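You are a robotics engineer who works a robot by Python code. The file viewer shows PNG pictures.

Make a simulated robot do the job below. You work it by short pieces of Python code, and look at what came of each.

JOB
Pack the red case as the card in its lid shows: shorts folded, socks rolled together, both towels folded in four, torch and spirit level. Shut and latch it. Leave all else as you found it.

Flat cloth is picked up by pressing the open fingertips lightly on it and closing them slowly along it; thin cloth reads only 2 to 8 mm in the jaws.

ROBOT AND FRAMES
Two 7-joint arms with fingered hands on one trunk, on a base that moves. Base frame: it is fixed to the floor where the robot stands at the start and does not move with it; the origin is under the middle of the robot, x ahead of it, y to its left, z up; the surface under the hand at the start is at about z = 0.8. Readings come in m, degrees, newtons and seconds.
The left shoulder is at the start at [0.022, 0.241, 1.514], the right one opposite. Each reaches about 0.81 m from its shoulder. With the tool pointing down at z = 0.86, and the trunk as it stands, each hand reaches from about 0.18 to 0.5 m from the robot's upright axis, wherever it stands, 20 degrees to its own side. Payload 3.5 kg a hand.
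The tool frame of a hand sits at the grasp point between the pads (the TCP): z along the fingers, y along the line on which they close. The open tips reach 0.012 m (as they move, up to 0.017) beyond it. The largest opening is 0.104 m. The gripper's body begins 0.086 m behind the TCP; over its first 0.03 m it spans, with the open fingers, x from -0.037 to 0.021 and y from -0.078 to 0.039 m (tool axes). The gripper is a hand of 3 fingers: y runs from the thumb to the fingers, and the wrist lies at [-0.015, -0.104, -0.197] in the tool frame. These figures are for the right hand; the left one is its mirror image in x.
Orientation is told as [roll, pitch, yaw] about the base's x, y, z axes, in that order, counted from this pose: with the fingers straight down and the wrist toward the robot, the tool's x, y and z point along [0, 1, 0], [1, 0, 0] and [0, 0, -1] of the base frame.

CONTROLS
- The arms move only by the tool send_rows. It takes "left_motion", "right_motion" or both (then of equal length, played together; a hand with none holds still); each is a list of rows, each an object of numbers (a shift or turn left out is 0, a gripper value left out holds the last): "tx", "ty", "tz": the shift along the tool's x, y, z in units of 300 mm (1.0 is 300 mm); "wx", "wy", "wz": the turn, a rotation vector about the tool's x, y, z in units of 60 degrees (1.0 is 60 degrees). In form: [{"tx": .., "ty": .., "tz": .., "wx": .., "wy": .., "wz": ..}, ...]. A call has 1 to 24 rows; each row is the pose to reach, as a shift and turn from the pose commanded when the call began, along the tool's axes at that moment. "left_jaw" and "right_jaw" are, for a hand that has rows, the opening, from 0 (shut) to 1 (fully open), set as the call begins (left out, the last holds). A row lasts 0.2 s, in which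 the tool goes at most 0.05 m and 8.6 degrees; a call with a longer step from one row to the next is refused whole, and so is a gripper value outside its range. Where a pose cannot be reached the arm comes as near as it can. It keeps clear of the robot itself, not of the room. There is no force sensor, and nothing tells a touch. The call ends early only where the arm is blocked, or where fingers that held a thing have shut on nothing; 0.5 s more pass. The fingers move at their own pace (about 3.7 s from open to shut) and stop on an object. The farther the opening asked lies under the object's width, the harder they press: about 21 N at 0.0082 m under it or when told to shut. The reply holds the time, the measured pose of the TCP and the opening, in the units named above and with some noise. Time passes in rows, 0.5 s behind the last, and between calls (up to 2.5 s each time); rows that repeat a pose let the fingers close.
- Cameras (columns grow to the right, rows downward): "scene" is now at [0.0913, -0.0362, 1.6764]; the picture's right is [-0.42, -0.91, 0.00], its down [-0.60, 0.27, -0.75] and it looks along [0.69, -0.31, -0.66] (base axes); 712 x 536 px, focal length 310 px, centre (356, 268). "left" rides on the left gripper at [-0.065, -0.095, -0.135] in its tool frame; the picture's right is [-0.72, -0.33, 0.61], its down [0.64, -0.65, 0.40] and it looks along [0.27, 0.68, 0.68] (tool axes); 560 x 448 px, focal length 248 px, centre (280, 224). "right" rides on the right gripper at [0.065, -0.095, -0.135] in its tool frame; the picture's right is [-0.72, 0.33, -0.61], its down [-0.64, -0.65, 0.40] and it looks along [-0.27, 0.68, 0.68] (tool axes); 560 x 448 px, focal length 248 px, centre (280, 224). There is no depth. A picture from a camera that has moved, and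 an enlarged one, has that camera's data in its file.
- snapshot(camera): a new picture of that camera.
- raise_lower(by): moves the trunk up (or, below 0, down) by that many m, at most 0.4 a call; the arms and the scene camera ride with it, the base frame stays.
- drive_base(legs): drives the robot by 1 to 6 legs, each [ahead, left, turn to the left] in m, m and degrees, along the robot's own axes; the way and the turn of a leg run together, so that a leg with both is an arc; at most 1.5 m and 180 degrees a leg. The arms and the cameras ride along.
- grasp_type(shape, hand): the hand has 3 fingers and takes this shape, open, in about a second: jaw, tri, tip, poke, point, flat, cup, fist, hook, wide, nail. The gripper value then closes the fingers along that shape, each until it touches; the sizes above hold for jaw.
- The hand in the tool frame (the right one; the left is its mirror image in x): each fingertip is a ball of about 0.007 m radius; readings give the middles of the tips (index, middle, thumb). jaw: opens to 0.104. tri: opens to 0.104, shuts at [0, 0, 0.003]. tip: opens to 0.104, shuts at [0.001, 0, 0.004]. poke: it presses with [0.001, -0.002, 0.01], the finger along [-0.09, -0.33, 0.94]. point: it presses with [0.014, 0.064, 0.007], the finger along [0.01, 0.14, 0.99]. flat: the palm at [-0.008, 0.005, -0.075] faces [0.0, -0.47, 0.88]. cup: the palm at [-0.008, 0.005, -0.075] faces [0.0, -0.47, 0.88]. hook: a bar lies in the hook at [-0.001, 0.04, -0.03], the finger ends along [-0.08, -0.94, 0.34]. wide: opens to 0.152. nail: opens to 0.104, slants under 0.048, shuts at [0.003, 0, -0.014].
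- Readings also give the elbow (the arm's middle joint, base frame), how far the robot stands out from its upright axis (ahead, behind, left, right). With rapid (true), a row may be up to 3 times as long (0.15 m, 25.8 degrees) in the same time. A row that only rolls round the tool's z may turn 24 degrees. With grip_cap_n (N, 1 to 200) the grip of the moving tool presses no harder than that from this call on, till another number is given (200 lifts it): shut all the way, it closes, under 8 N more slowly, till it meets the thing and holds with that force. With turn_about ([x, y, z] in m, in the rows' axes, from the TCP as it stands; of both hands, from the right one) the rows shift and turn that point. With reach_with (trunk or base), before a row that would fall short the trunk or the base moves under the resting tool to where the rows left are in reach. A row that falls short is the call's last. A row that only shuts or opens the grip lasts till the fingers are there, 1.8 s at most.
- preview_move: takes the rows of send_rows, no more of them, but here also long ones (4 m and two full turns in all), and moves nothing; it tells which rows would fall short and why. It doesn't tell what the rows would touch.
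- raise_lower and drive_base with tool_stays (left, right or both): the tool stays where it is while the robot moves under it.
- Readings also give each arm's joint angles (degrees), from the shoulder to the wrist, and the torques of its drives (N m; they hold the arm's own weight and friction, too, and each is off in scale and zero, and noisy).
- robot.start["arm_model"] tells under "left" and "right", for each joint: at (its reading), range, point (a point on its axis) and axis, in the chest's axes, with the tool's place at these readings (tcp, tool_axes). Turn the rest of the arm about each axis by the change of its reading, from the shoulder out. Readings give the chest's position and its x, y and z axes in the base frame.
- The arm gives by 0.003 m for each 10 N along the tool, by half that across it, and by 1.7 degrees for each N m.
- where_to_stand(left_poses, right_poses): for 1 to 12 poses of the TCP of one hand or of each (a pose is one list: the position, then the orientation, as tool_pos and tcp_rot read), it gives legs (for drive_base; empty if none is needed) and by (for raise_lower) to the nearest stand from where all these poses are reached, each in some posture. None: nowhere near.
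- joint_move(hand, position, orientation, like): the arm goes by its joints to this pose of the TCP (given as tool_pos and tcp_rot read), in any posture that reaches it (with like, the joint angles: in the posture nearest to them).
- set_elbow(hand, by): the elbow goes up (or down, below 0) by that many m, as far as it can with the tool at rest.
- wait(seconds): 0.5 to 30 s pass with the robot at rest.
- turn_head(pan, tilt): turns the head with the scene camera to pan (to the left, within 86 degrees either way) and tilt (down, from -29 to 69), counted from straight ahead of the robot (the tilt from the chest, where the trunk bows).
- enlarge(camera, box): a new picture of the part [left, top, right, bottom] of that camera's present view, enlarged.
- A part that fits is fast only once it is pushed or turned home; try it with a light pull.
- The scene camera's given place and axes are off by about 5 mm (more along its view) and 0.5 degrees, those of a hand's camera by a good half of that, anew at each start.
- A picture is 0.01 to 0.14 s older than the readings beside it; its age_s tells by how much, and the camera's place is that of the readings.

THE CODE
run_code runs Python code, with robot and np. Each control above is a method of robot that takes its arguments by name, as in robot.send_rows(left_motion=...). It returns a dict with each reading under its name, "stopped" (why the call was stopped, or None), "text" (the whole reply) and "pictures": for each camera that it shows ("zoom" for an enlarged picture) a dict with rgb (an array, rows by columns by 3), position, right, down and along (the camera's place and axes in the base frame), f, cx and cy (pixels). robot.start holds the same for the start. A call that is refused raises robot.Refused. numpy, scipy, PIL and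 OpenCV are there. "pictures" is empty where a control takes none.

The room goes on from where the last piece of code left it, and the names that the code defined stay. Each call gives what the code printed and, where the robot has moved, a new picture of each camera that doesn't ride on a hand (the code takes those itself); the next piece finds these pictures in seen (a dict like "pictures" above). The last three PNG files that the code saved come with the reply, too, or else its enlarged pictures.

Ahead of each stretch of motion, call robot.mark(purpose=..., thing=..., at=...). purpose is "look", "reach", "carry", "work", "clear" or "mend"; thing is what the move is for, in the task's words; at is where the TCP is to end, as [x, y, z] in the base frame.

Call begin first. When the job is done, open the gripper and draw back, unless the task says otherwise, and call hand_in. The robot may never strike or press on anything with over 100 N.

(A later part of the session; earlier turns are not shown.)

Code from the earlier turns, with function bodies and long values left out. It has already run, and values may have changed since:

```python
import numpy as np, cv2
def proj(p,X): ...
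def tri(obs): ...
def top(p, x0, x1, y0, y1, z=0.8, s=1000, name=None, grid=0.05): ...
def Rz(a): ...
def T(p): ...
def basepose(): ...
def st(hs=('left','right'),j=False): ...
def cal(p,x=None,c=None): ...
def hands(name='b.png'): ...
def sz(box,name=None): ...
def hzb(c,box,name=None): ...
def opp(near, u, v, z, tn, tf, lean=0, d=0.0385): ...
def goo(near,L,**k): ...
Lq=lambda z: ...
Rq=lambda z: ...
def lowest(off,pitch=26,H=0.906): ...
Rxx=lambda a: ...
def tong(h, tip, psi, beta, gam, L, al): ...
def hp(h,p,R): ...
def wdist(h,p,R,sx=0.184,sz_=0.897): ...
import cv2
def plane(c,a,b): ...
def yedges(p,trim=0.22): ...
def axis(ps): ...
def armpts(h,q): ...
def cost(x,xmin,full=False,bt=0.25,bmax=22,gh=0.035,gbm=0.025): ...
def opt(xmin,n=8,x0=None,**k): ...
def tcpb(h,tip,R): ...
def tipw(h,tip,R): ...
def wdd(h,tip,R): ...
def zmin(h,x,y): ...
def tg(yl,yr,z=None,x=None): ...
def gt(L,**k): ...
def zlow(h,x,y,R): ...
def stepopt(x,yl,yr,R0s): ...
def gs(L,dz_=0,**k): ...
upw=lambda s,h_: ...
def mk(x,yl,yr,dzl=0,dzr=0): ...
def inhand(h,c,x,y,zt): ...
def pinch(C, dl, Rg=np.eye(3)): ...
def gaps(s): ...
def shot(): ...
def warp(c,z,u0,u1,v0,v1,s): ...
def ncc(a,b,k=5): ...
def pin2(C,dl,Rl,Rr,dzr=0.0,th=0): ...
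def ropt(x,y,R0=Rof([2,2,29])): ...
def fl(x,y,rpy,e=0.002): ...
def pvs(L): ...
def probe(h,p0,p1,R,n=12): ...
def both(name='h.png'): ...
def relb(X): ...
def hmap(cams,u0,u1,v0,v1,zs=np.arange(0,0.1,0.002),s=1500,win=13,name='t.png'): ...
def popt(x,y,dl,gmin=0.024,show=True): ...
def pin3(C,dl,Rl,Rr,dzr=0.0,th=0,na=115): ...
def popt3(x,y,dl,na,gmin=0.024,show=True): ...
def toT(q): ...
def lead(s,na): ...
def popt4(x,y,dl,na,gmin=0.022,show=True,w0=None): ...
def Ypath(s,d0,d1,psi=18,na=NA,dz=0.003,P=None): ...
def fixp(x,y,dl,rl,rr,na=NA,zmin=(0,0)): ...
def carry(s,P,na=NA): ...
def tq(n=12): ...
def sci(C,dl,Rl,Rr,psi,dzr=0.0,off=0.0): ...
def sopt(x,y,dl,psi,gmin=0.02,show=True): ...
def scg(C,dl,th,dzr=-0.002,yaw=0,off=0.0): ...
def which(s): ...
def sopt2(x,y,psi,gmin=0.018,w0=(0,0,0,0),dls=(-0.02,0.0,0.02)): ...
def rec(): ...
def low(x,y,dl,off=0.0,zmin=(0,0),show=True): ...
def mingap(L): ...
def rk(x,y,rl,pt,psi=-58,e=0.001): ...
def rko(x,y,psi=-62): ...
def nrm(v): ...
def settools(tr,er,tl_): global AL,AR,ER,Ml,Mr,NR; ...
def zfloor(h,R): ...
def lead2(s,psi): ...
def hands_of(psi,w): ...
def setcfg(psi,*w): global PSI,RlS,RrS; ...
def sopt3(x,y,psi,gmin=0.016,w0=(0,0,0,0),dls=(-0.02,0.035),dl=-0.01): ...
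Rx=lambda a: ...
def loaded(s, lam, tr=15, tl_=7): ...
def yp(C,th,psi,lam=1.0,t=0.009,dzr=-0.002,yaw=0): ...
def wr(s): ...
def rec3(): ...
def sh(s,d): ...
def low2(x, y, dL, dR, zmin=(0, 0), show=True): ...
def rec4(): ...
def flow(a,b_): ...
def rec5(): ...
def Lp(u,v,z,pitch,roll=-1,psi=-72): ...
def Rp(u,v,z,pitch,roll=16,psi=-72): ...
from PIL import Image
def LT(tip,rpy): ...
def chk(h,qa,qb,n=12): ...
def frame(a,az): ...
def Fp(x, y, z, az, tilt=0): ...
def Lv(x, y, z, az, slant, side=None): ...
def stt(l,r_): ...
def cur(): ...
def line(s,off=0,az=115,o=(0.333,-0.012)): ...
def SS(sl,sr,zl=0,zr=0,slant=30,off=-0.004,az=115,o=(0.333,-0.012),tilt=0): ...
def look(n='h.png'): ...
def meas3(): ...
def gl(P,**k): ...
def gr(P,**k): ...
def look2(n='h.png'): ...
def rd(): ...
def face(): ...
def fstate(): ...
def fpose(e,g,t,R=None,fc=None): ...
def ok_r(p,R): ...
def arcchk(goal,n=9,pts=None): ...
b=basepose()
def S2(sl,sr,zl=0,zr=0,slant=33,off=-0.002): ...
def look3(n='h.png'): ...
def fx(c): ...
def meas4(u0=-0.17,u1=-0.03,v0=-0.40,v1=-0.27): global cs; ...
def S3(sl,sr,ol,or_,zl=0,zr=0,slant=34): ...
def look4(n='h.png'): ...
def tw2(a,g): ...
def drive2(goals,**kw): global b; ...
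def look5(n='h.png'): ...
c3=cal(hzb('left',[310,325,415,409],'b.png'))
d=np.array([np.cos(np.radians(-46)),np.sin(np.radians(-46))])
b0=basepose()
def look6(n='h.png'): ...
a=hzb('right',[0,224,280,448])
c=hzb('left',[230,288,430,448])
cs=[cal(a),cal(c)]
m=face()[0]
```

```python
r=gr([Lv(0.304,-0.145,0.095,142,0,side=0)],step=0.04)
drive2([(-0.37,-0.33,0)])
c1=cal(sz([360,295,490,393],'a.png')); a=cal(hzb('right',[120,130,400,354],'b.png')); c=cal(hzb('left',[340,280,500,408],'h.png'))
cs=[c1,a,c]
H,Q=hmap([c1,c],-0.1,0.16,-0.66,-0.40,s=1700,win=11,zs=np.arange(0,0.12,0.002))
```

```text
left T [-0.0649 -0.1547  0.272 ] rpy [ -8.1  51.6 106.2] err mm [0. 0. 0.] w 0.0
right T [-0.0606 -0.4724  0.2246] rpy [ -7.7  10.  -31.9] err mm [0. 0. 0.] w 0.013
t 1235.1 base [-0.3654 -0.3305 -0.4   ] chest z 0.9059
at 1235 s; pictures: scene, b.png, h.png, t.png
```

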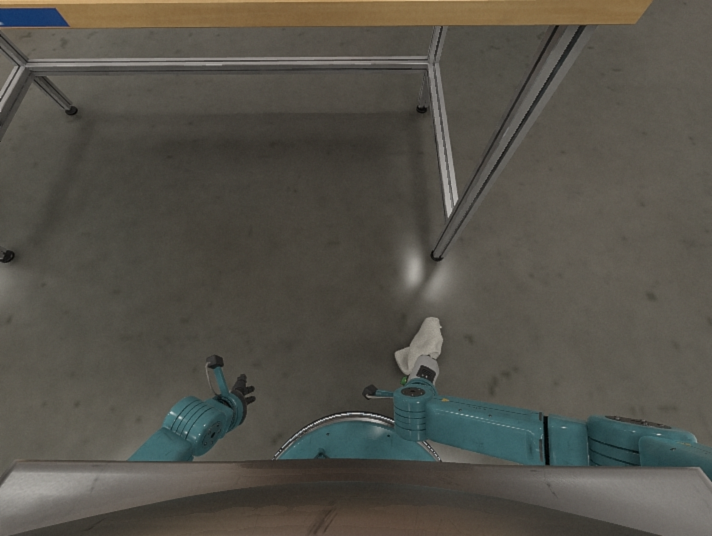

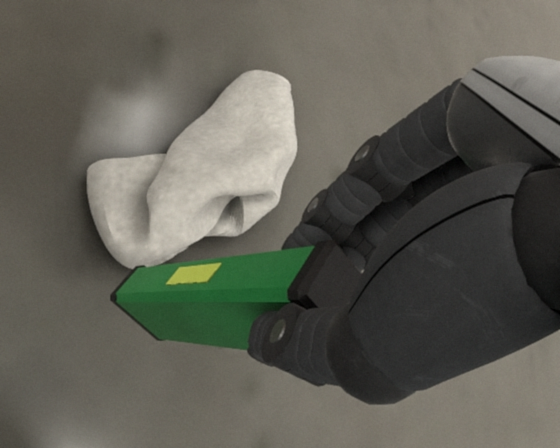

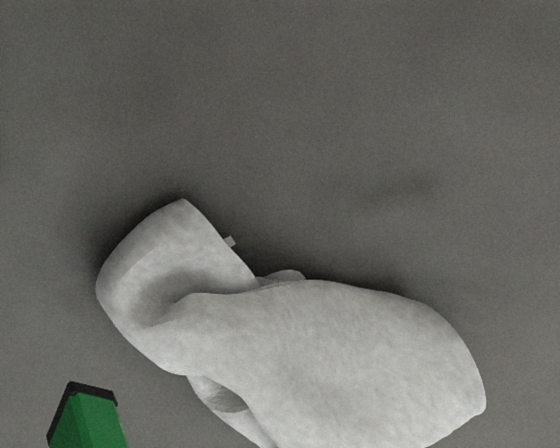

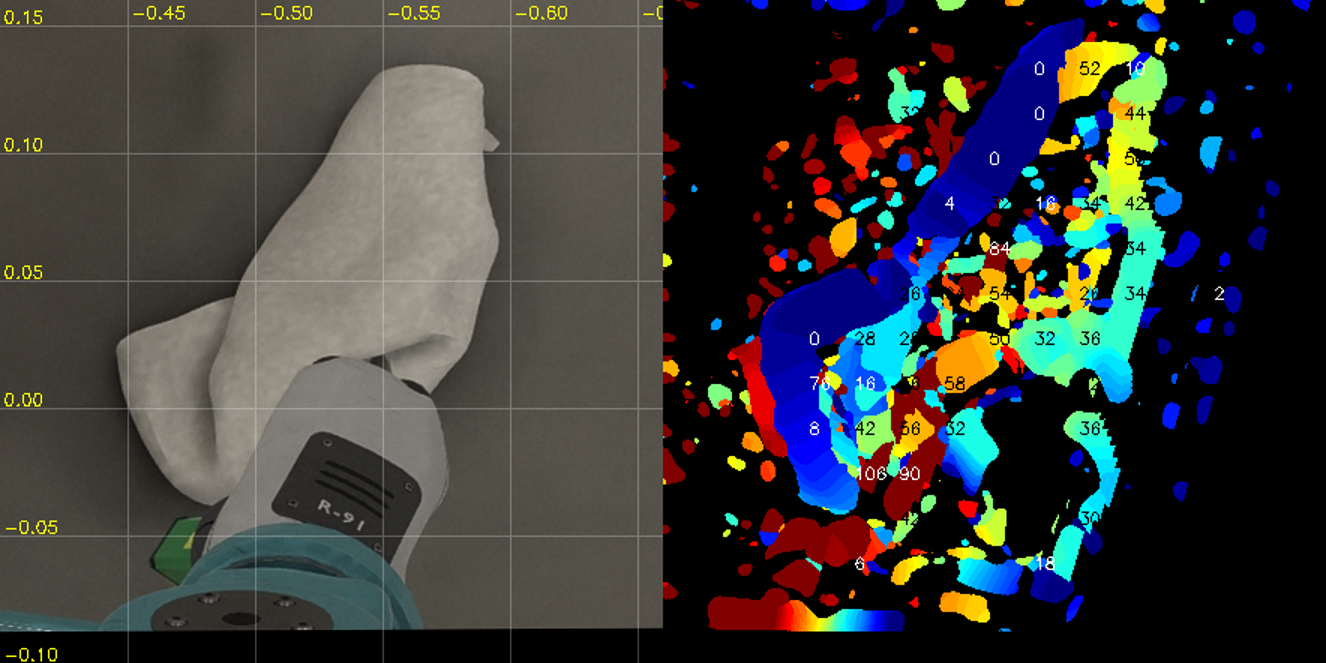

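```python
print(tri([(c1,0,0),(a,0,0)]) if False else '')
top(a,-0.1,0.16,-0.66,-0.40,z=0.025,s=2000,name='t.png')
def LvT(u,v,z,push,slant=0,bb=None):
    # level tip at table-frame (u,v), its finger-side face towards azimuth 'push'; slant>0: tip leads
    bb=b if bb is None else bb; q=Rz(-bb[2])@[u-bb[0],v-bb[1],0]
    return Lv(q[0],q[1],z,push-bb[2]+180,-slant,side=0)
bb=np.array([-0.17,-0.265,0])
P=[LvT(-0.012,-0.525,0.09,-16,0,bb),LvT(-0.012,-0.525,0.004,-16,0,bb),LvT(0.1,-0.56,0.004,-16,0,bb),LvT(0.22,-0.595,0.004,-16,0,bb)]
for p,R in P: print(p)
print(gr(P,preview=True))
```

```text
[ 0.158 -0.26   0.09 ]
[ 0.158 -0.26   0.004]
[ 0.27  -0.295  0.004]
[ 0.39  -0.33   0.004]
right hand would fall short: row 4, 5, 6, 7, 8, 9 (row 4: the arm would meet the robot's body; short by 0.02 m and 2.0 degrees; another posture of the arm reaches the last pose; with reach_with the robot looks for a place from which the rows are in reach)
at 1235 s; pictures: scene, t.png
```

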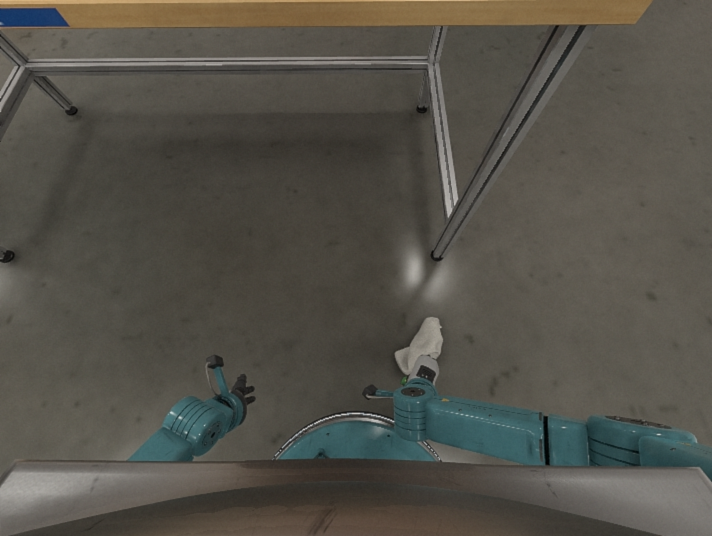

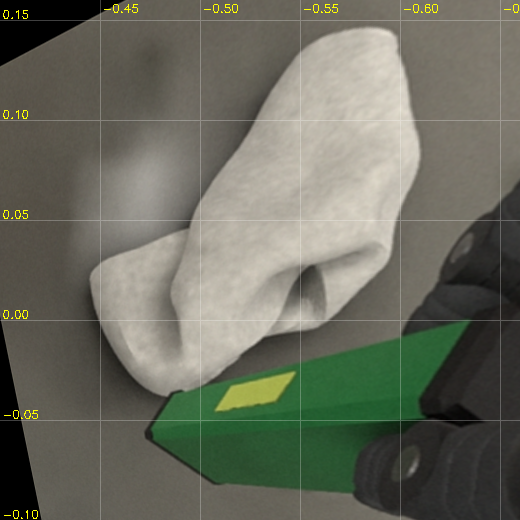

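```python
bb=np.array([-0.28,-0.28,0])
P=[LvT(-0.052,-0.503,0.085,-20,0,bb),LvT(-0.052,-0.503,0.004,-20,0,bb),LvT(0.05,-0.535,0.004,-20,0,bb),LvT(0.13,-0.56,0.004,-20,0,bb)]
t=gr(P,preview=True); print(t,[p for p,R in P])
if 'every' in t:
    drive2([tuple(bb)])
    r=gr([LvT(-0.052,-0.503,0.085,-20),LvT(-0.052,-0.503,0.004,-20)]); r=gr([LvT(0.055,-0.536,0.004,-20)],step=0.02); st(['right'])
def look7(n='h.png'):
    m=face()[0]+[0.03,0,0.0]; m[2]=0.03; out=[]
    for cam,w in (('right',130),('left',60)):
        c=cal({**robot.snapshot(camera=cam)['pictures'][cam],'cam':cam}); x,y=proj(c,m); x=np.clip(x,w,560-w); y=np.clip(y,w*0.8,448-w*0.8)
        out.append(hzb(cam,[int(x-w),int(y-w*0.8),int(x+w),int(y+w*0.8)]))
    Image.fromarray(np.hstack([o['rgb'] for o in out])).save(n); return [cal(o) for o in out]
cs=look7(); m=face()[0]; top(cs[0],m[0]-0.1,m[0]+0.16,m[1]-0.13,m[1]+0.13,z=0.025,s=1600,name='t.png')
```

```text
right hand would fall short: row 6, 7, 8, 9 (row 6: the arm would meet the robot's body; short by 0.003 m and 0.0 degrees; another posture of the arm reaches the last pose; with reach_with the robot looks for a place from which the rows are in reach) [array([ 0.228, -0.223,  0.085]), array([ 0.228, -0.223,  0.004]), array([ 0.33 , -0.255,  0.004]), array([ 0.41 , -0.28 ,  0.004])]
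at 1235 s; pictures: scene, h.png, t.png
```

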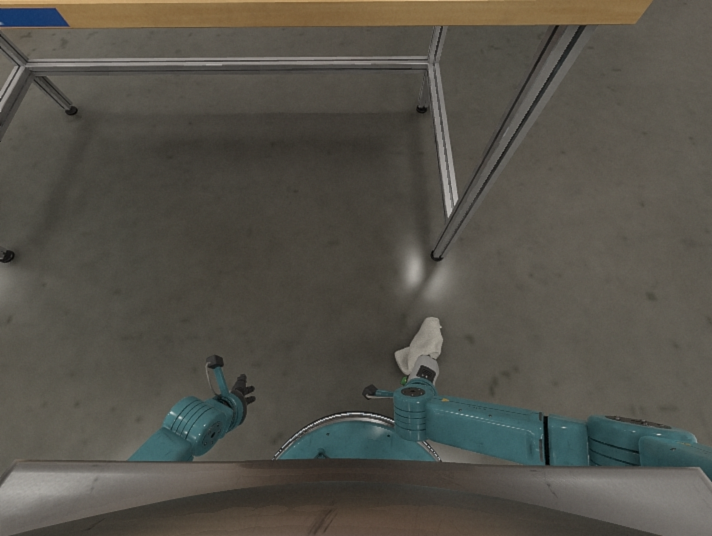

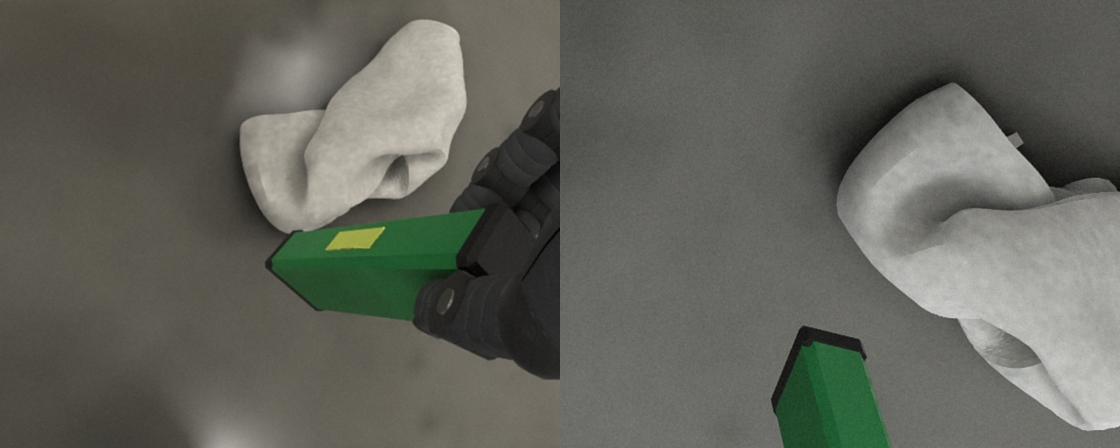

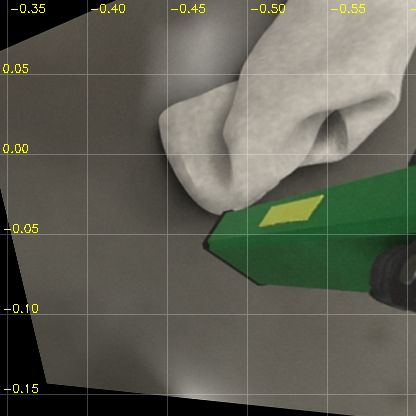

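```python
bb=np.array([-0.30,-0.275,0])
P=[LvT(-0.052,-0.503,0.085,-20,0,bb),LvT(-0.052,-0.503,0.004,-20,0,bb),LvT(0.05,-0.535,0.004,-20,0,bb),LvT(0.11,-0.555,0.004,-20,0,bb)]
t=gr(P,preview=True); print(t,[p for p,R in P])
if 'every' in t:
    drive2([tuple(bb)])
    r=gr([LvT(-0.052,-0.503,0.085,-20),LvT(-0.052,-0.503,0.004,-20)]); r=gr([LvT(0.055,-0.536,0.004,-20)],step=0.02); st(['right'])
cs=look7(); m=face()[0]; top(cs[0],m[0]-0.1,m[0]+0.16,m[1]-0.13,m[1]+0.13,z=0.025,s=1600,name='t.png')
```

```text
every row is in reach [array([ 0.248, -0.228,  0.085]), array([ 0.248, -0.228,  0.004]), array([ 0.35 , -0.26 ,  0.004]), array([ 0.41 , -0.28 ,  0.004])]
left T [-0.0026 -0.0967  0.272 ] rpy [ -8.1  51.6 106.5] err mm [0. 0. 0.] w 0.0
right T [ 0.0035 -0.4145  0.2245] rpy [ -7.7  10.  -31.5] err mm [0. 0. 0.] w 0.013
t 1236.4 base [-0.3034 -0.2759  0.2   ] chest z 0.906
right T [ 0.0574 -0.5319  0.1366] rpy [ -7.6  10.2 -14.1] err mm [-0.2 -0.2  3.3] w 0.013
t 1240.5 base [-0.3031 -0.2756  0.2   ] chest z 0.9061
at 1241 s; pictures: scene, h.png, t.png
```

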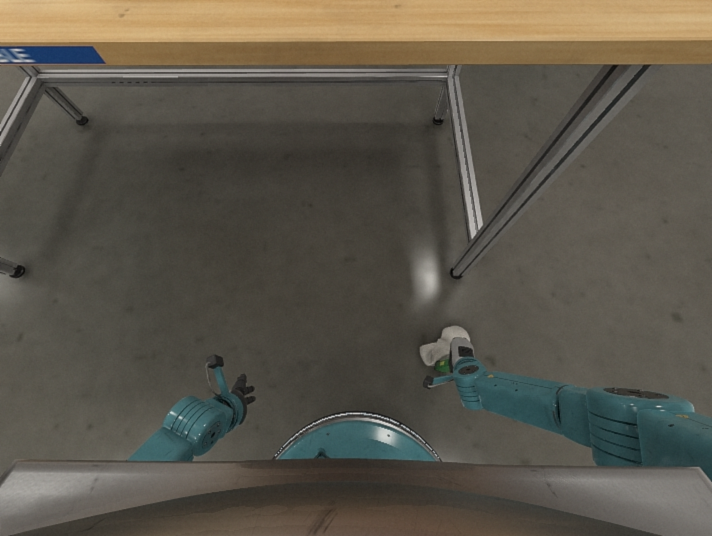

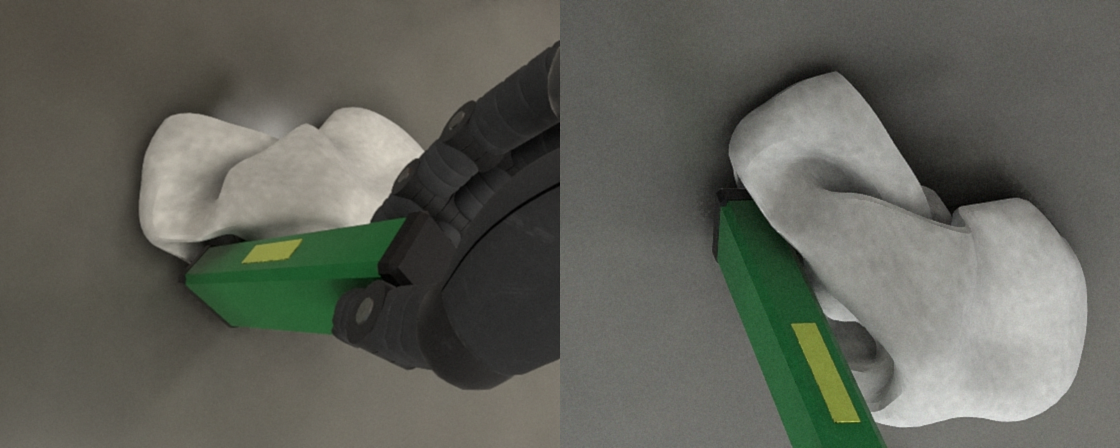

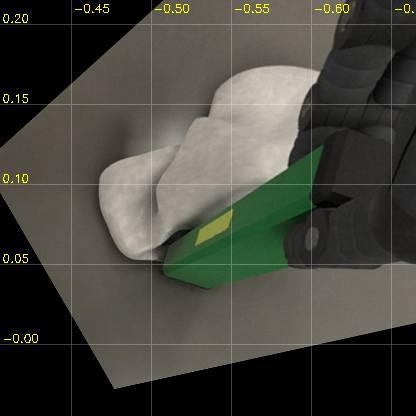

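```python
st(['right'],j=True); rd()
c1=cal(sz([405,312,490,376],'a.png'))
print(tri([(c1,122,305),(cs[0],140,200),(cs[1],730-560,150)]))
m=face()[0]; H,Q=hmap([c1,cs[1]],m[0]-0.03,m[0]+0.14,m[1]-0.1,m[1]+0.09,s=2400,win=13,zs=np.arange(0,0.12,0.002))
```

```text
right T [ 0.0574 -0.5319  0.1366] rpy [ -7.6  10.2 -14.1] err mm [-0.2 -0.2  3.3] w 0.013
   q [39.0, 20.6, -89.0, 45.1, -22.2, -39.1, 118.0] tq [5.59, 2.87, 1.45, 2.01, -0.14, -0.41, 0.0] elbow [-0.0576 -0.5937  0.609 ]
t 1240.5 base [-0.3031 -0.2756  0.2   ] chest z 0.9061
1240.5 L [3.93, 0.02, 0.23, -0.05] R [2.01, -0.14, -0.41, 0.0] mid [0.0115, 0.1067, -0.0202] w 0.013
(array([ 0.0772, -0.4705,  0.0237]), [array([19.7, 78.8]), array([ -0.5, -24.5]), array([46. , -9.9])])
at 1241 s; pictures: a.png, t.png
```

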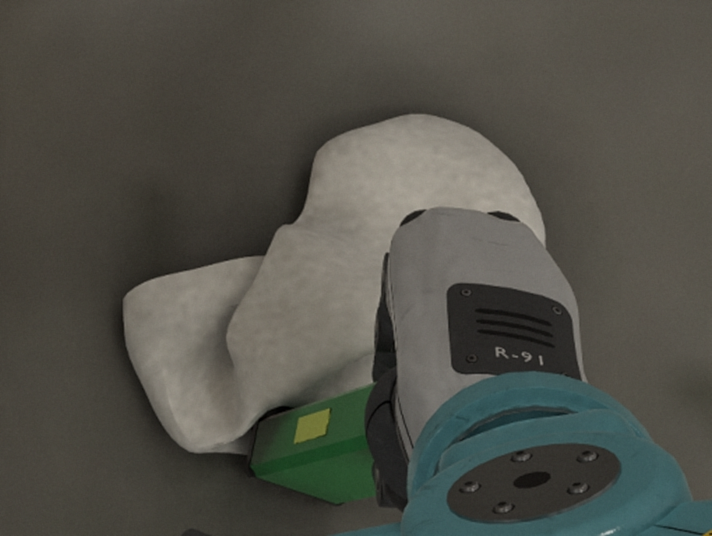

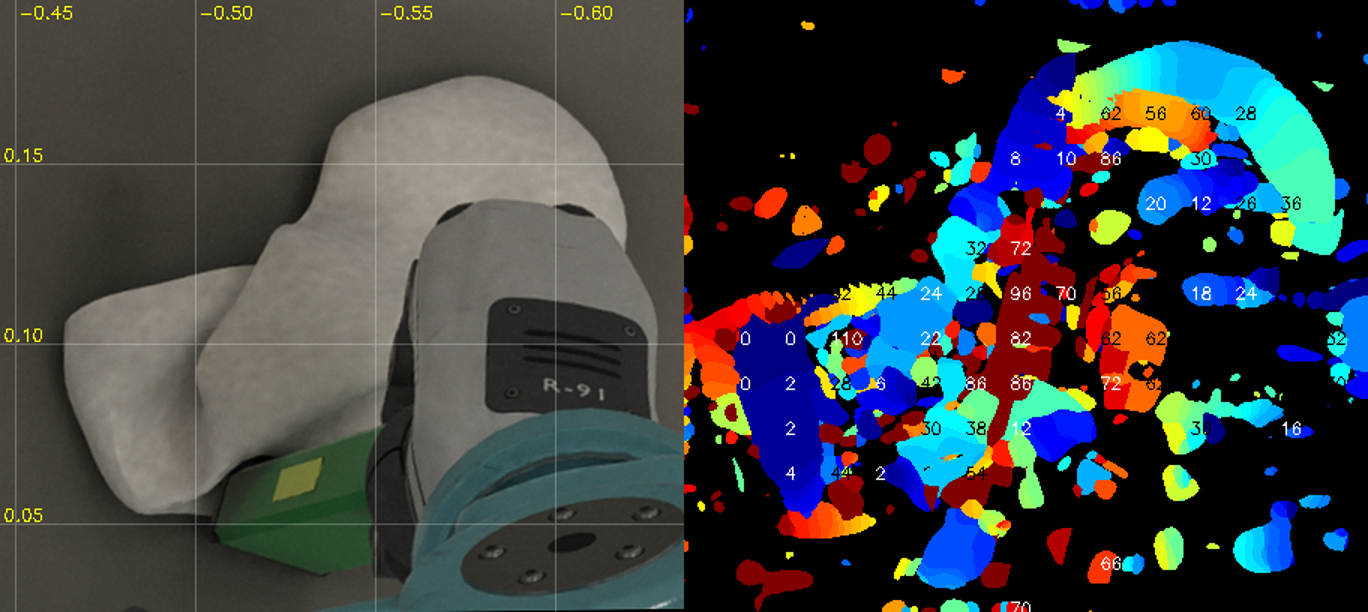

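```python
def hscore(cams,box,zs,s,win):
    F=[[None]*len(zs) for _ in cams]; sc=[]
    for z in zs:
        A=[]
        for k in cams:
            g=top(k,*box,z=z,s=s,grid=0).astype(np.float32); m=(g.mean(2)>85)&(np.abs(g[...,1]-g[...,0])<25); g=g.mean(2); A.append((cv2.GaussianBlur(g,(0,0),0.9)-cv2.GaussianBlur(g,(0,0),4),cv2.erode(m.astype(np.uint8),np.ones((9,9)))))
        (a,ma),(b_,mb)=A; G_=lambda x:cv2.GaussianBlur(x,(0,0),win/2)
        sc.append(ma*mb*G_(a*b_)/np.sqrt(G_(a*a)*G_(b_*b_)+0.3))
    Q=np.array(sc).max(0); return (np.clip(Q-0.4,0,1)**2).sum()
def align(ca,cb,box,s=1500):
    X=np.array([(box[0]+box[1])/2,(box[2]+box[3])/2,0.04]); d=nrm(X-cb['position']); e=proj(ca,X+d*0.01)-proj(ca,X); e/=np.linalg.norm(e); n=np.array([-e[1],e[0]]); pxm=ca['f']/np.linalg.norm(X-ca['position'])
    best=[]
    for o in np.arange(-0.006,0.0061,0.001):
        q=dict(ca); q['cx']+=n[0]*o*pxm; q['cy']+=n[1]*o*pxm; best.append((hscore([q,cb],box,np.arange(0.01,0.1,0.003),s,9),o,q))
    best.sort(key=lambda t:-t[0]); print('offset mm',round(best[0][1]*1000,1),[round(t[0]) for t in best[:4]]); return best[0][2]
def hm2(ca,cb,box,s=2400,win=13): return hmap([align(ca,cb,box),cb],*box,s=s,win=win,zs=np.arange(0,0.12,0.002))
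box=(m[0]-0.03,m[0]+0.14,m[1]-0.1,m[1]+0.09)
H,Q=hm2(cs[1],cs[0],box)
```

```text
offset mm 0.0 [860, 848, 834, 815]
at 1241 s; pictures: t.png
```

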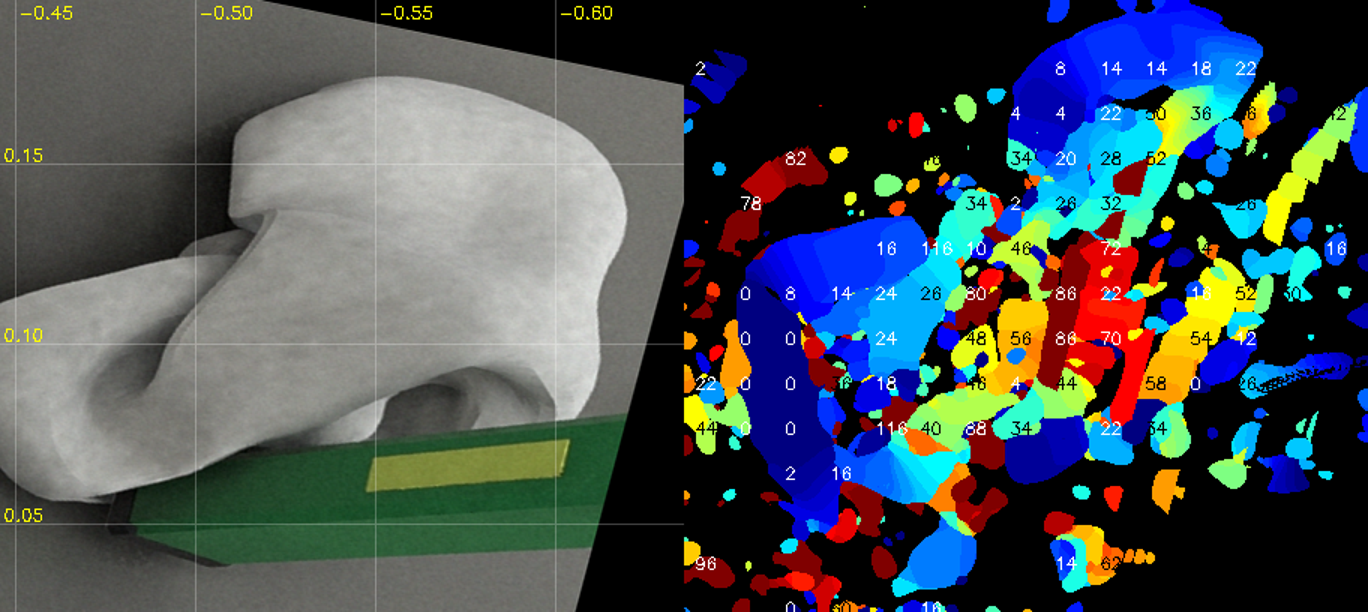

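```python
r=gr([LvT(0.07,-0.541,0.006,-17),LvT(0.11,-0.553,0.006,-15)],step=0.02); st(['right'],j=True)
cs=look7(); m=face()[0]; top(cs[0],m[0]-0.1,m[0]+0.16,m[1]-0.13,m[1]+0.13,z=0.025,s=1600,name='t.png')
```

```text
right T [ 0.1121 -0.5484  0.1387] rpy [-7.6 10.2 -9.1] err mm [-0.1  0.1  3.4] w 0.0128
   q [44.2, 19.1, -88.6, 37.2, -19.7, -29.6, 111.4] tq [7.42, 2.38, 1.54, 0.94, -0.17, -0.21, 0.05] elbow [-0.0314 -0.5858  0.614 ]
t 1242.1 base [-0.3031 -0.2757  0.2   ] chest z 0.9061
at 1242 s; pictures: scene, h.png, t.png
```

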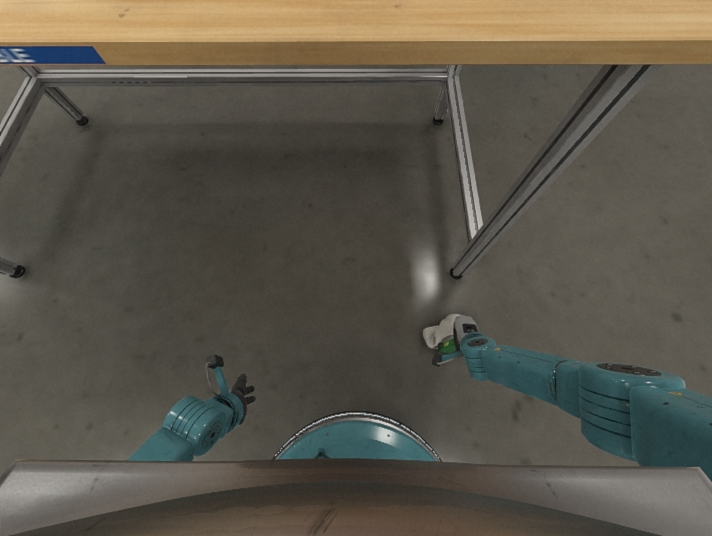

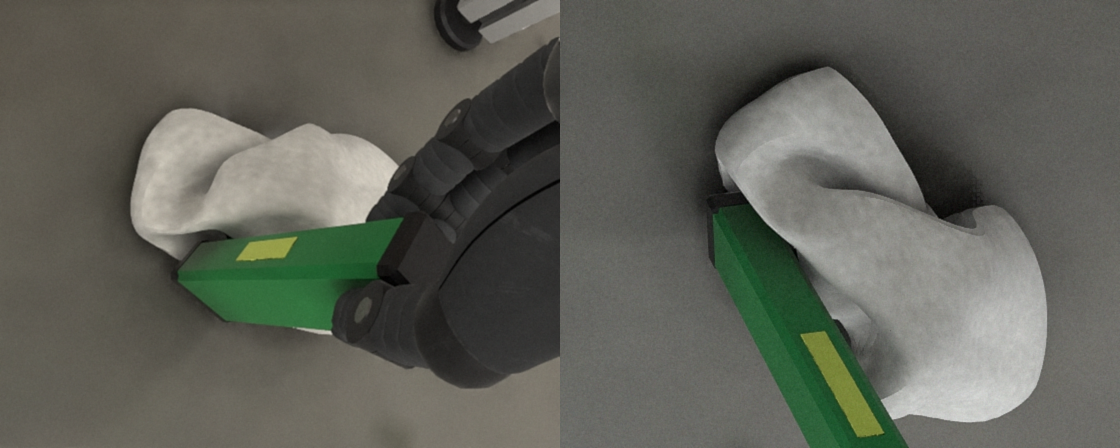

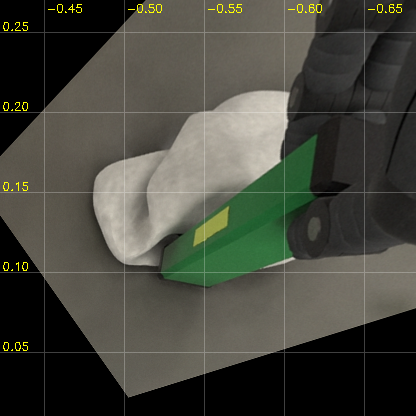

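```python
a=hzb('right',[60,150,360,390],'b.png')
box=(m[0]-0.04,m[0]+0.13,m[1]-0.1,m[1]+0.09)
H,Q=hm2(cs[1],cs[0],box)
c1=cal(sz([405,298,490,362],'a.png'))
```

```text
offset mm 2.0 [905, 860, 859, 763]
at 1242 s; pictures: b.png, t.png, a.png
```

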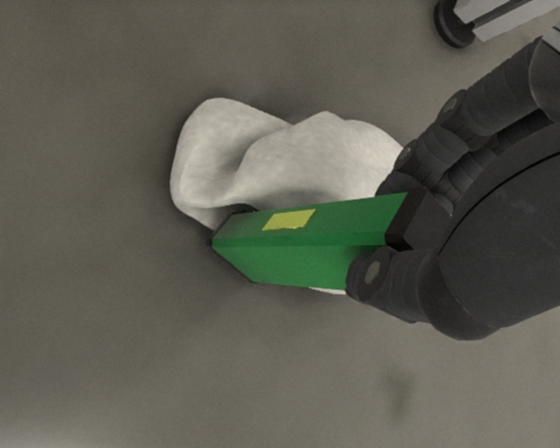

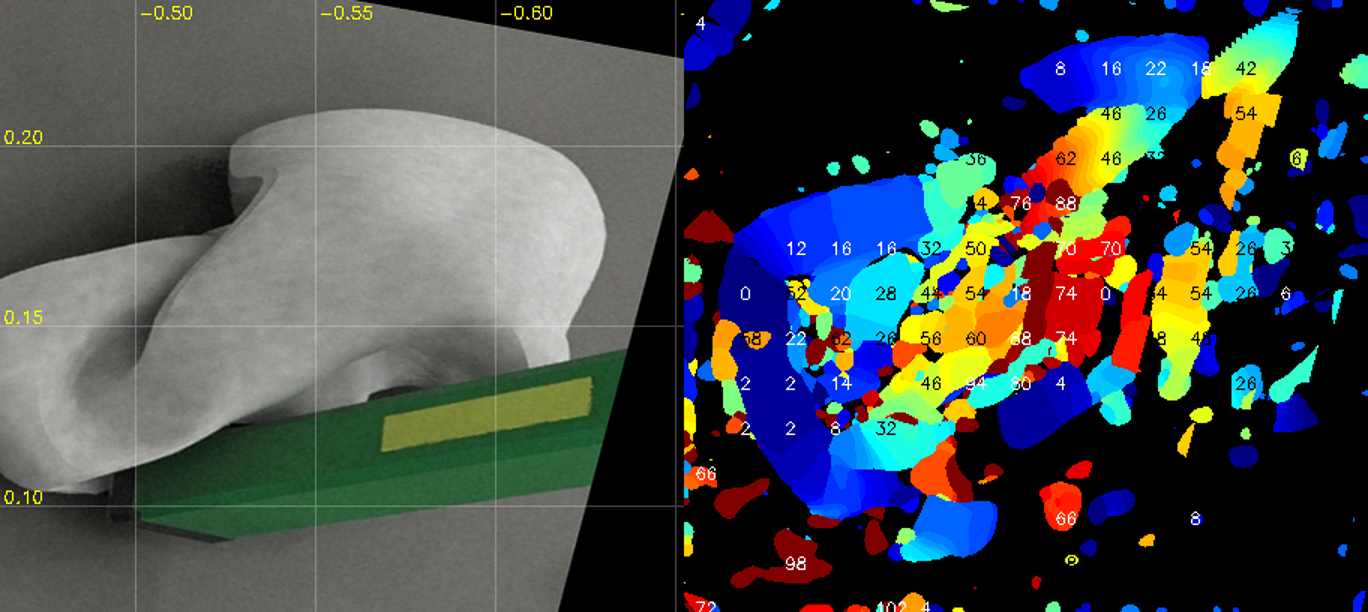

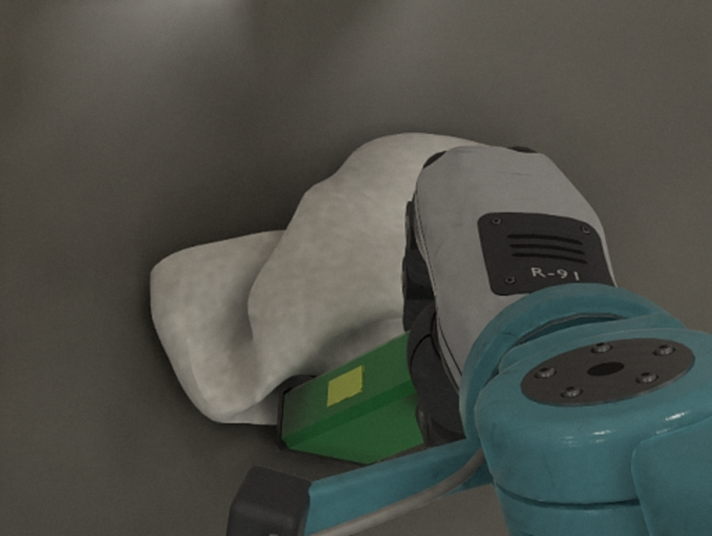

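```python
r=gr([LvT(0.11,-0.553,0.022,-15),LvT(0.075,-0.545,0.05,-15),LvT(0.0,-0.55,0.05,-15)],step=0.025); st(['right'])
c1=cal(sz([405,298,490,362],'a.png'))
X=np.array([0.15,-0.56,0.04])
def zat(cam,X,w,name=None):
    c=cal({**robot.snapshot(camera=cam)['pictures'][cam],'cam':cam}); x,y=proj(c,X); Wd,Ht=(712,536) if cam=='scene' else (560,448); h=w*Ht/Wd
    x=np.clip(x,w,Wd-w); y=np.clip(y,h,Ht-h); box=[int(x-w),int(y-h),int(x+w),int(y+h)]
    return cal(sz(box,name) if cam=='scene' else hzb(cam,box,name))
a=zat('right',X,75); c=zat('left',X,55); Image.fromarray(np.hstack([a['rgb'],c['rgb']])).save('h.png')
box=(0.08,0.23,-0.64,-0.47)
H,Q=hm2(c1,a,box,s=2600)
```

```text
right T [ 0.0018 -0.5459  0.1825] rpy [-7.6 10.  -9.1] err mm [-0.4 -0.3  3.2] w 0.0126
t 1244.0 base [-0.3031 -0.2756  0.2   ] chest z 0.9062
offset mm 0.0 [2372, 2195, 1719, 1488]
at 1244 s; pictures: scene, a.png, h.png, t.png
```

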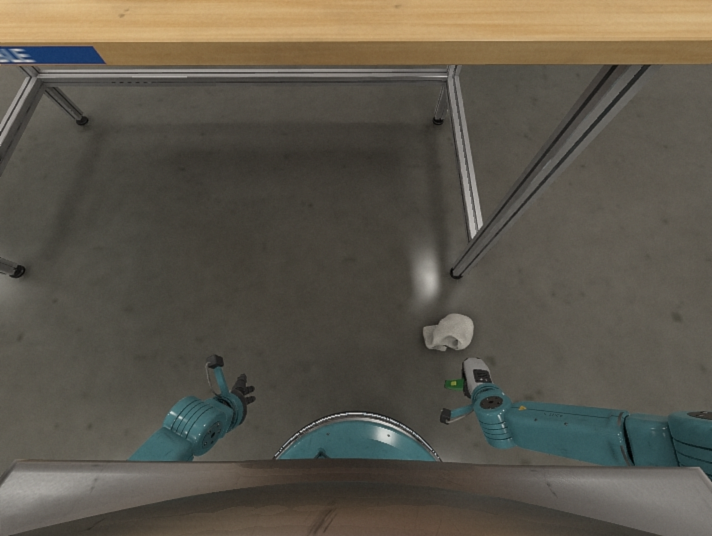

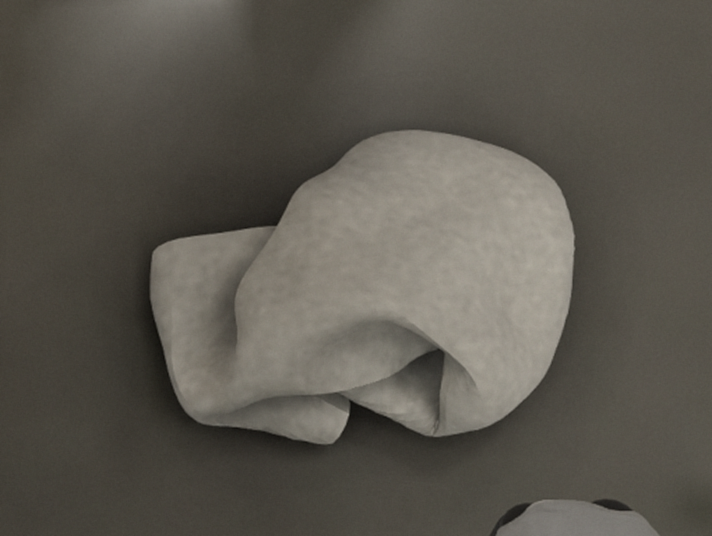

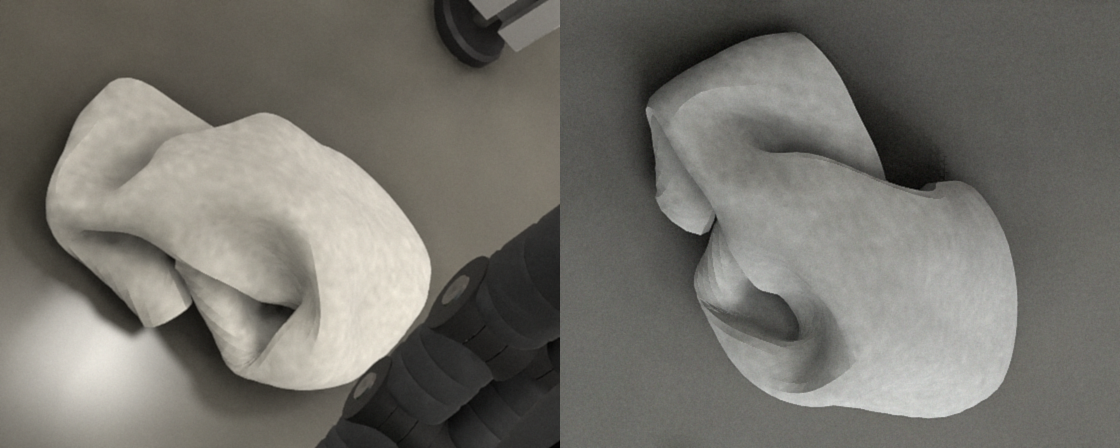

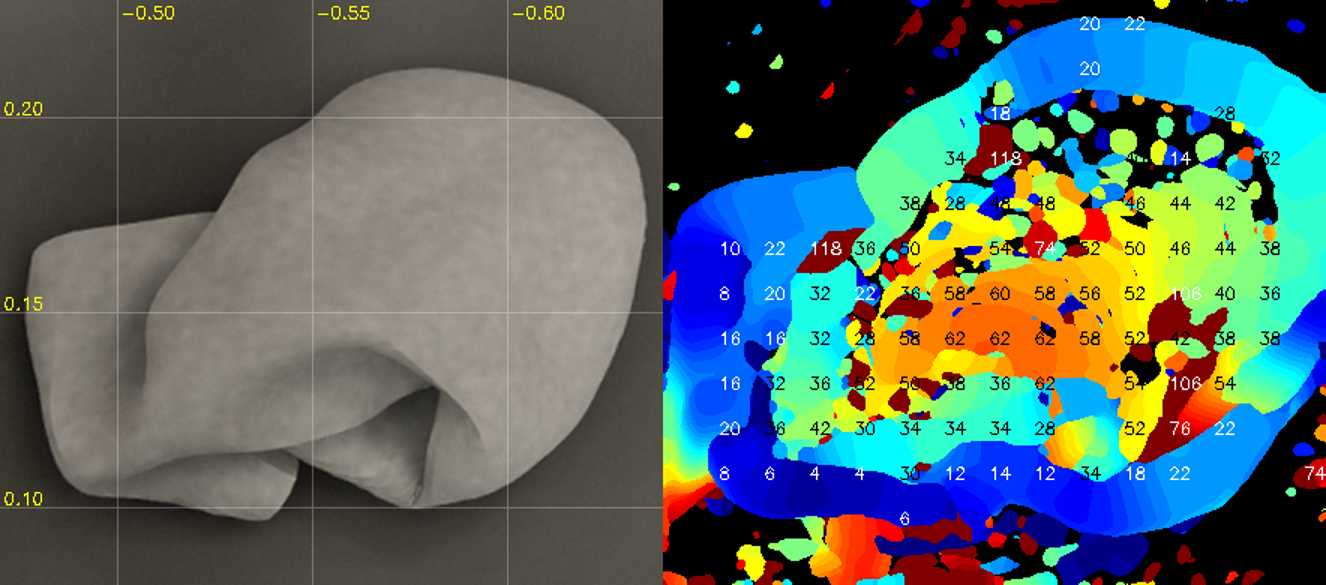

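```python
drive2([(-0.17,-0.30,0)])
P=[LvT(0.075,-0.56,0.04,-12),LvT(0.075,-0.56,0.003,-12),LvT(0.17,-0.582,0.003,-12)]
t=gr(P,preview=True); print(t,[p for p,R in P], face()[0])
```

```text
left T [ 0.1281 -0.1225  0.2719] rpy [ -8.   51.6 106.2] err mm [0. 0. 0.] w 0.0
right T [ 0.1296 -0.5722  0.1826] rpy [-7.6 10.1 -9.5] err mm [0. 0. 0.] w 0.0126
t 1245.5 base [-0.1715 -0.3004 -0.4   ] chest z 0.9062
right hand would fall short: row 3 (row 3: the arm would meet the robot's body; short by 0.003 m and 0.0 degrees; another posture of the arm reaches the last pose; with reach_with the robot looks for a place from which the rows are in reach) [array([ 0.2483, -0.2579,  0.04  ]), array([ 0.2483, -0.2579,  0.003 ]), array([ 0.3434, -0.2792,  0.003 ])] [ 0.1276 -0.5763  0.0533]
at 1245 s; pictures: scene
```

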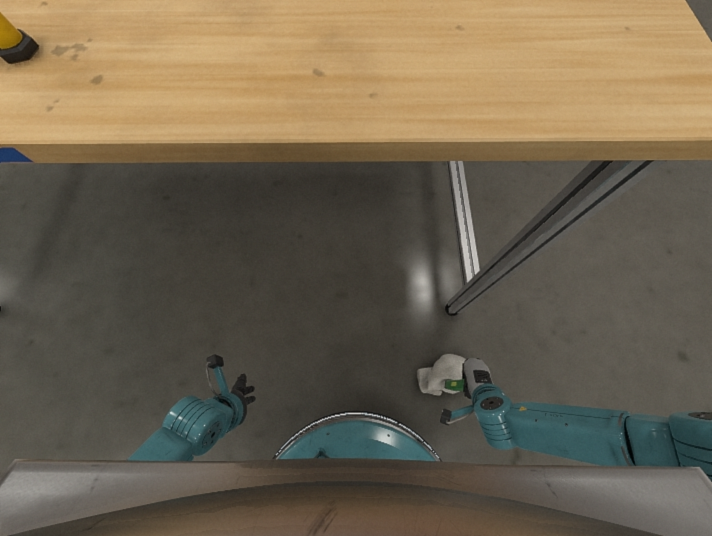

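```python
P=[LvT(0.082,-0.562,0.045,-16),LvT(0.082,-0.562,0.003,-16),LvT(0.17,-0.583,0.003,-12)]
t=gr(P,preview=True); print(t)
if 'every' in t:
    r=gr(P[:2],step=0.03); r=gr(P[2:],step=0.02); st(['right'],j=True)
X=face()[0]+[0.03,0,0.03]; a=zat('right',X,120); c=zat('left',X,60); Image.fromarray(np.hstack([a['rgb'],c['rgb']])).save('h.png')
c1=zat('scene',X,45); top(c1,0.12,0.38,-0.72,-0.46,z=0.025,s=1800,name='t.png')
```

```text
every row is in reach
right T [ 0.1719 -0.5781  0.1322] rpy [-7.7 10.3 -6.2] err mm [-0.2  0.7 -0.1] w 0.0126
   q [38.3, 22.9, -91.9, 43.8, -30.2, -34.4, 120.8] tq [4.99, 2.69, 1.19, 1.38, -0.19, -0.24, 0.06] elbow [ 0.0643 -0.6312  0.612 ]
t 1249.4 base [-0.1711 -0.3004 -0.4   ] chest z 0.9065
at 1249 s; pictures: scene, h.png, t.png
```

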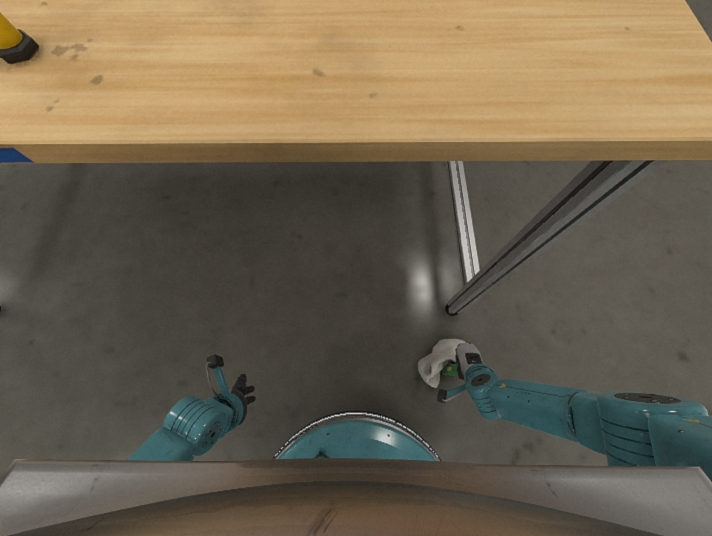

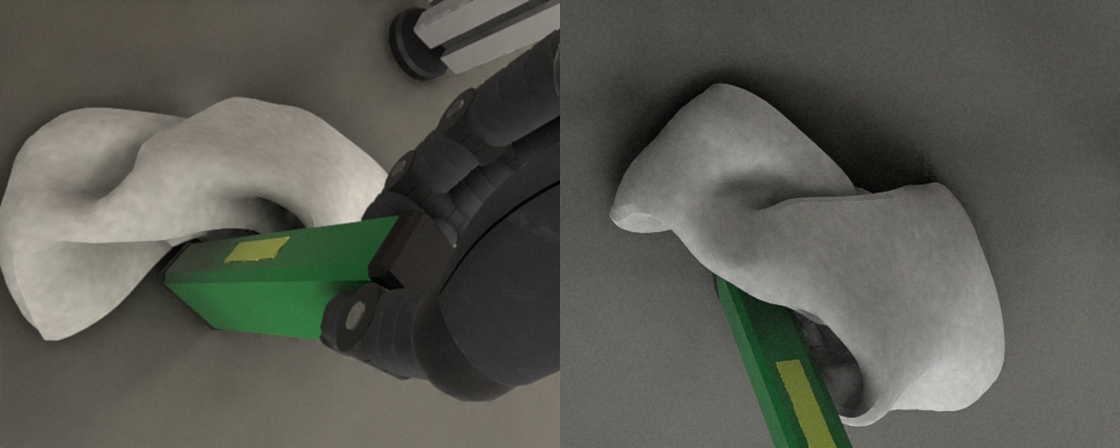

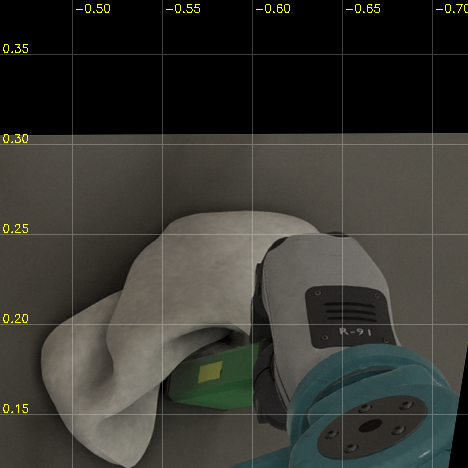

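```python
P=[LvT(0.20,-0.594,0.003,-14),LvT(0.232,-0.604,0.003,-10)]
t=gr(P,preview=True); print(t,P[-1][0])
r=gr(P,step=0.02); st(['right'],j=True)
drive2([(-0.075,-0.355,0)],tool_stays='right'); print(face()[0])
X=face()[0]+[0.04,0,0.03]; a=zat('right',X,130); c=zat('left',X,70); Image.fromarray(np.hstack([a['rgb'],c['rgb']])).save('h.png')
c1=zat('scene',X,50); top(c1,0.15,0.39,-0.72,-0.48,z=0.025,s=1800,name='t.png')
```

```text
every row is in reach [ 0.4056 -0.3008  0.003 ]
right T [ 0.2335 -0.5992  0.1323] rpy [-7.5 10.2 -4.1] err mm [-0.5  0.5 -0. ] w 0.0126
   q [43.6, 19.4, -90.2, 31.5, -29.9, -22.8, 118.5] tq [6.76, 3.77, 1.1, 1.07, -0.08, -0.37, 0.05] elbow [ 0.0925 -0.6135  0.614 ]
t 1250.8 base [-0.1711 -0.3004 -0.4   ] chest z 0.9065
left T [ 0.2255 -0.1745  0.272 ] rpy [ -8.1  51.6 106.4] err mm [0. 0. 0.] w 0.0
right T [ 0.235  -0.5991  0.1321] rpy [-7.6 10.2 -3.9] err mm [0. 0. 0.] w 0.0126
t 1253.8 base [-0.077 -0.353 -0.3  ] chest z 0.9061
[ 0.2332 -0.6034  0.0028]
at 1254 s; pictures: scene, h.png, t.png
```

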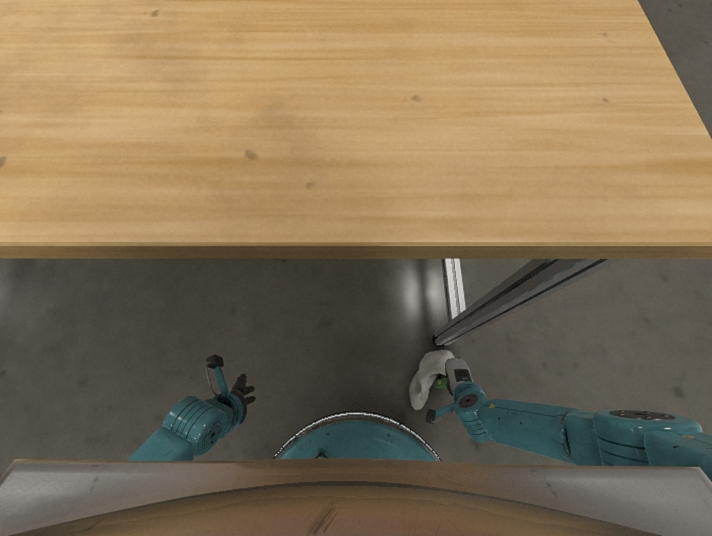

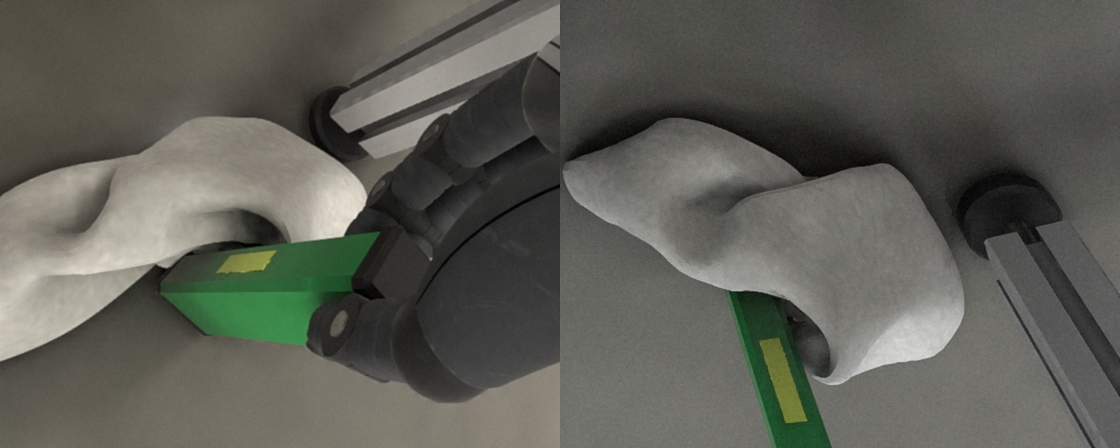

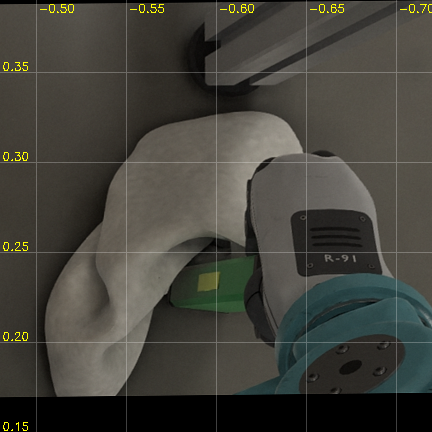

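```python
LEG=np.array([[0.342,0.382],[-0.633,-0.593]])
def legd(P,r_):
    du=np.maximum(np.maximum(LEG[0,0]-P[:,0],P[:,0]-LEG[0,1]),0); dv=np.maximum(np.maximum(LEG[1,0]-P[:,1],P[:,1]-LEG[1,1]),0); return np.hypot(du,dv)-r_
def rclear(q):
    p,R=tipw('right',*q); P,r_=hp('right',p,R); return legd(P,r_).min().round(3)
for u,sl in ((0.26,6),(0.28,12),(0.30,18),(0.315,22)):
    q=LvT(u,-0.611,0.003,0,sl); print(u,sl,q[0],rclear(q))
P=[LvT(0.25,-0.608,0.003,-4,5),LvT(0.277,-0.611,0.003,0,12)]
print(gr(P,preview=True))
r=gr(P,step=0.012); st(['right']); rd()
def look8():
    global cs
    X=np.array([0.305,-0.6,0.045]); a=zat('right',X,100); c=zat('left',X,55); Image.fromarray(np.hstack([a['rgb'],c['rgb']])).save('h.png'); c1=zat('scene',X,36,'a.png'); cs=[c1,a,c]
look8()
```

```text
0.26 6 [ 0.3383 -0.2562  0.0031] 0.037
0.28 12 [ 0.3583 -0.2561  0.0042] 0.035
0.3 18 [ 0.3783 -0.256   0.0123] 0.033
0.315 22 [ 0.3933 -0.2559  0.0248] 0.03
every row is in reach
right T [ 0.2514 -0.6066  0.1314] rpy [-8.9 -2.1  6.1] err mm [ 0.5 -0.1  0.6] w 0.0126
t 1254.9 base [-0.0769 -0.353  -0.3   ] chest z 0.9061
1254.9 L [3.91, 0.02, 0.26, -0.06] R [1.06, -0.06, -0.63, 0.0] mid [0.0115, 0.1067, -0.0202] w 0.0126
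at 1255 s; pictures: scene, h.png, a.png
```

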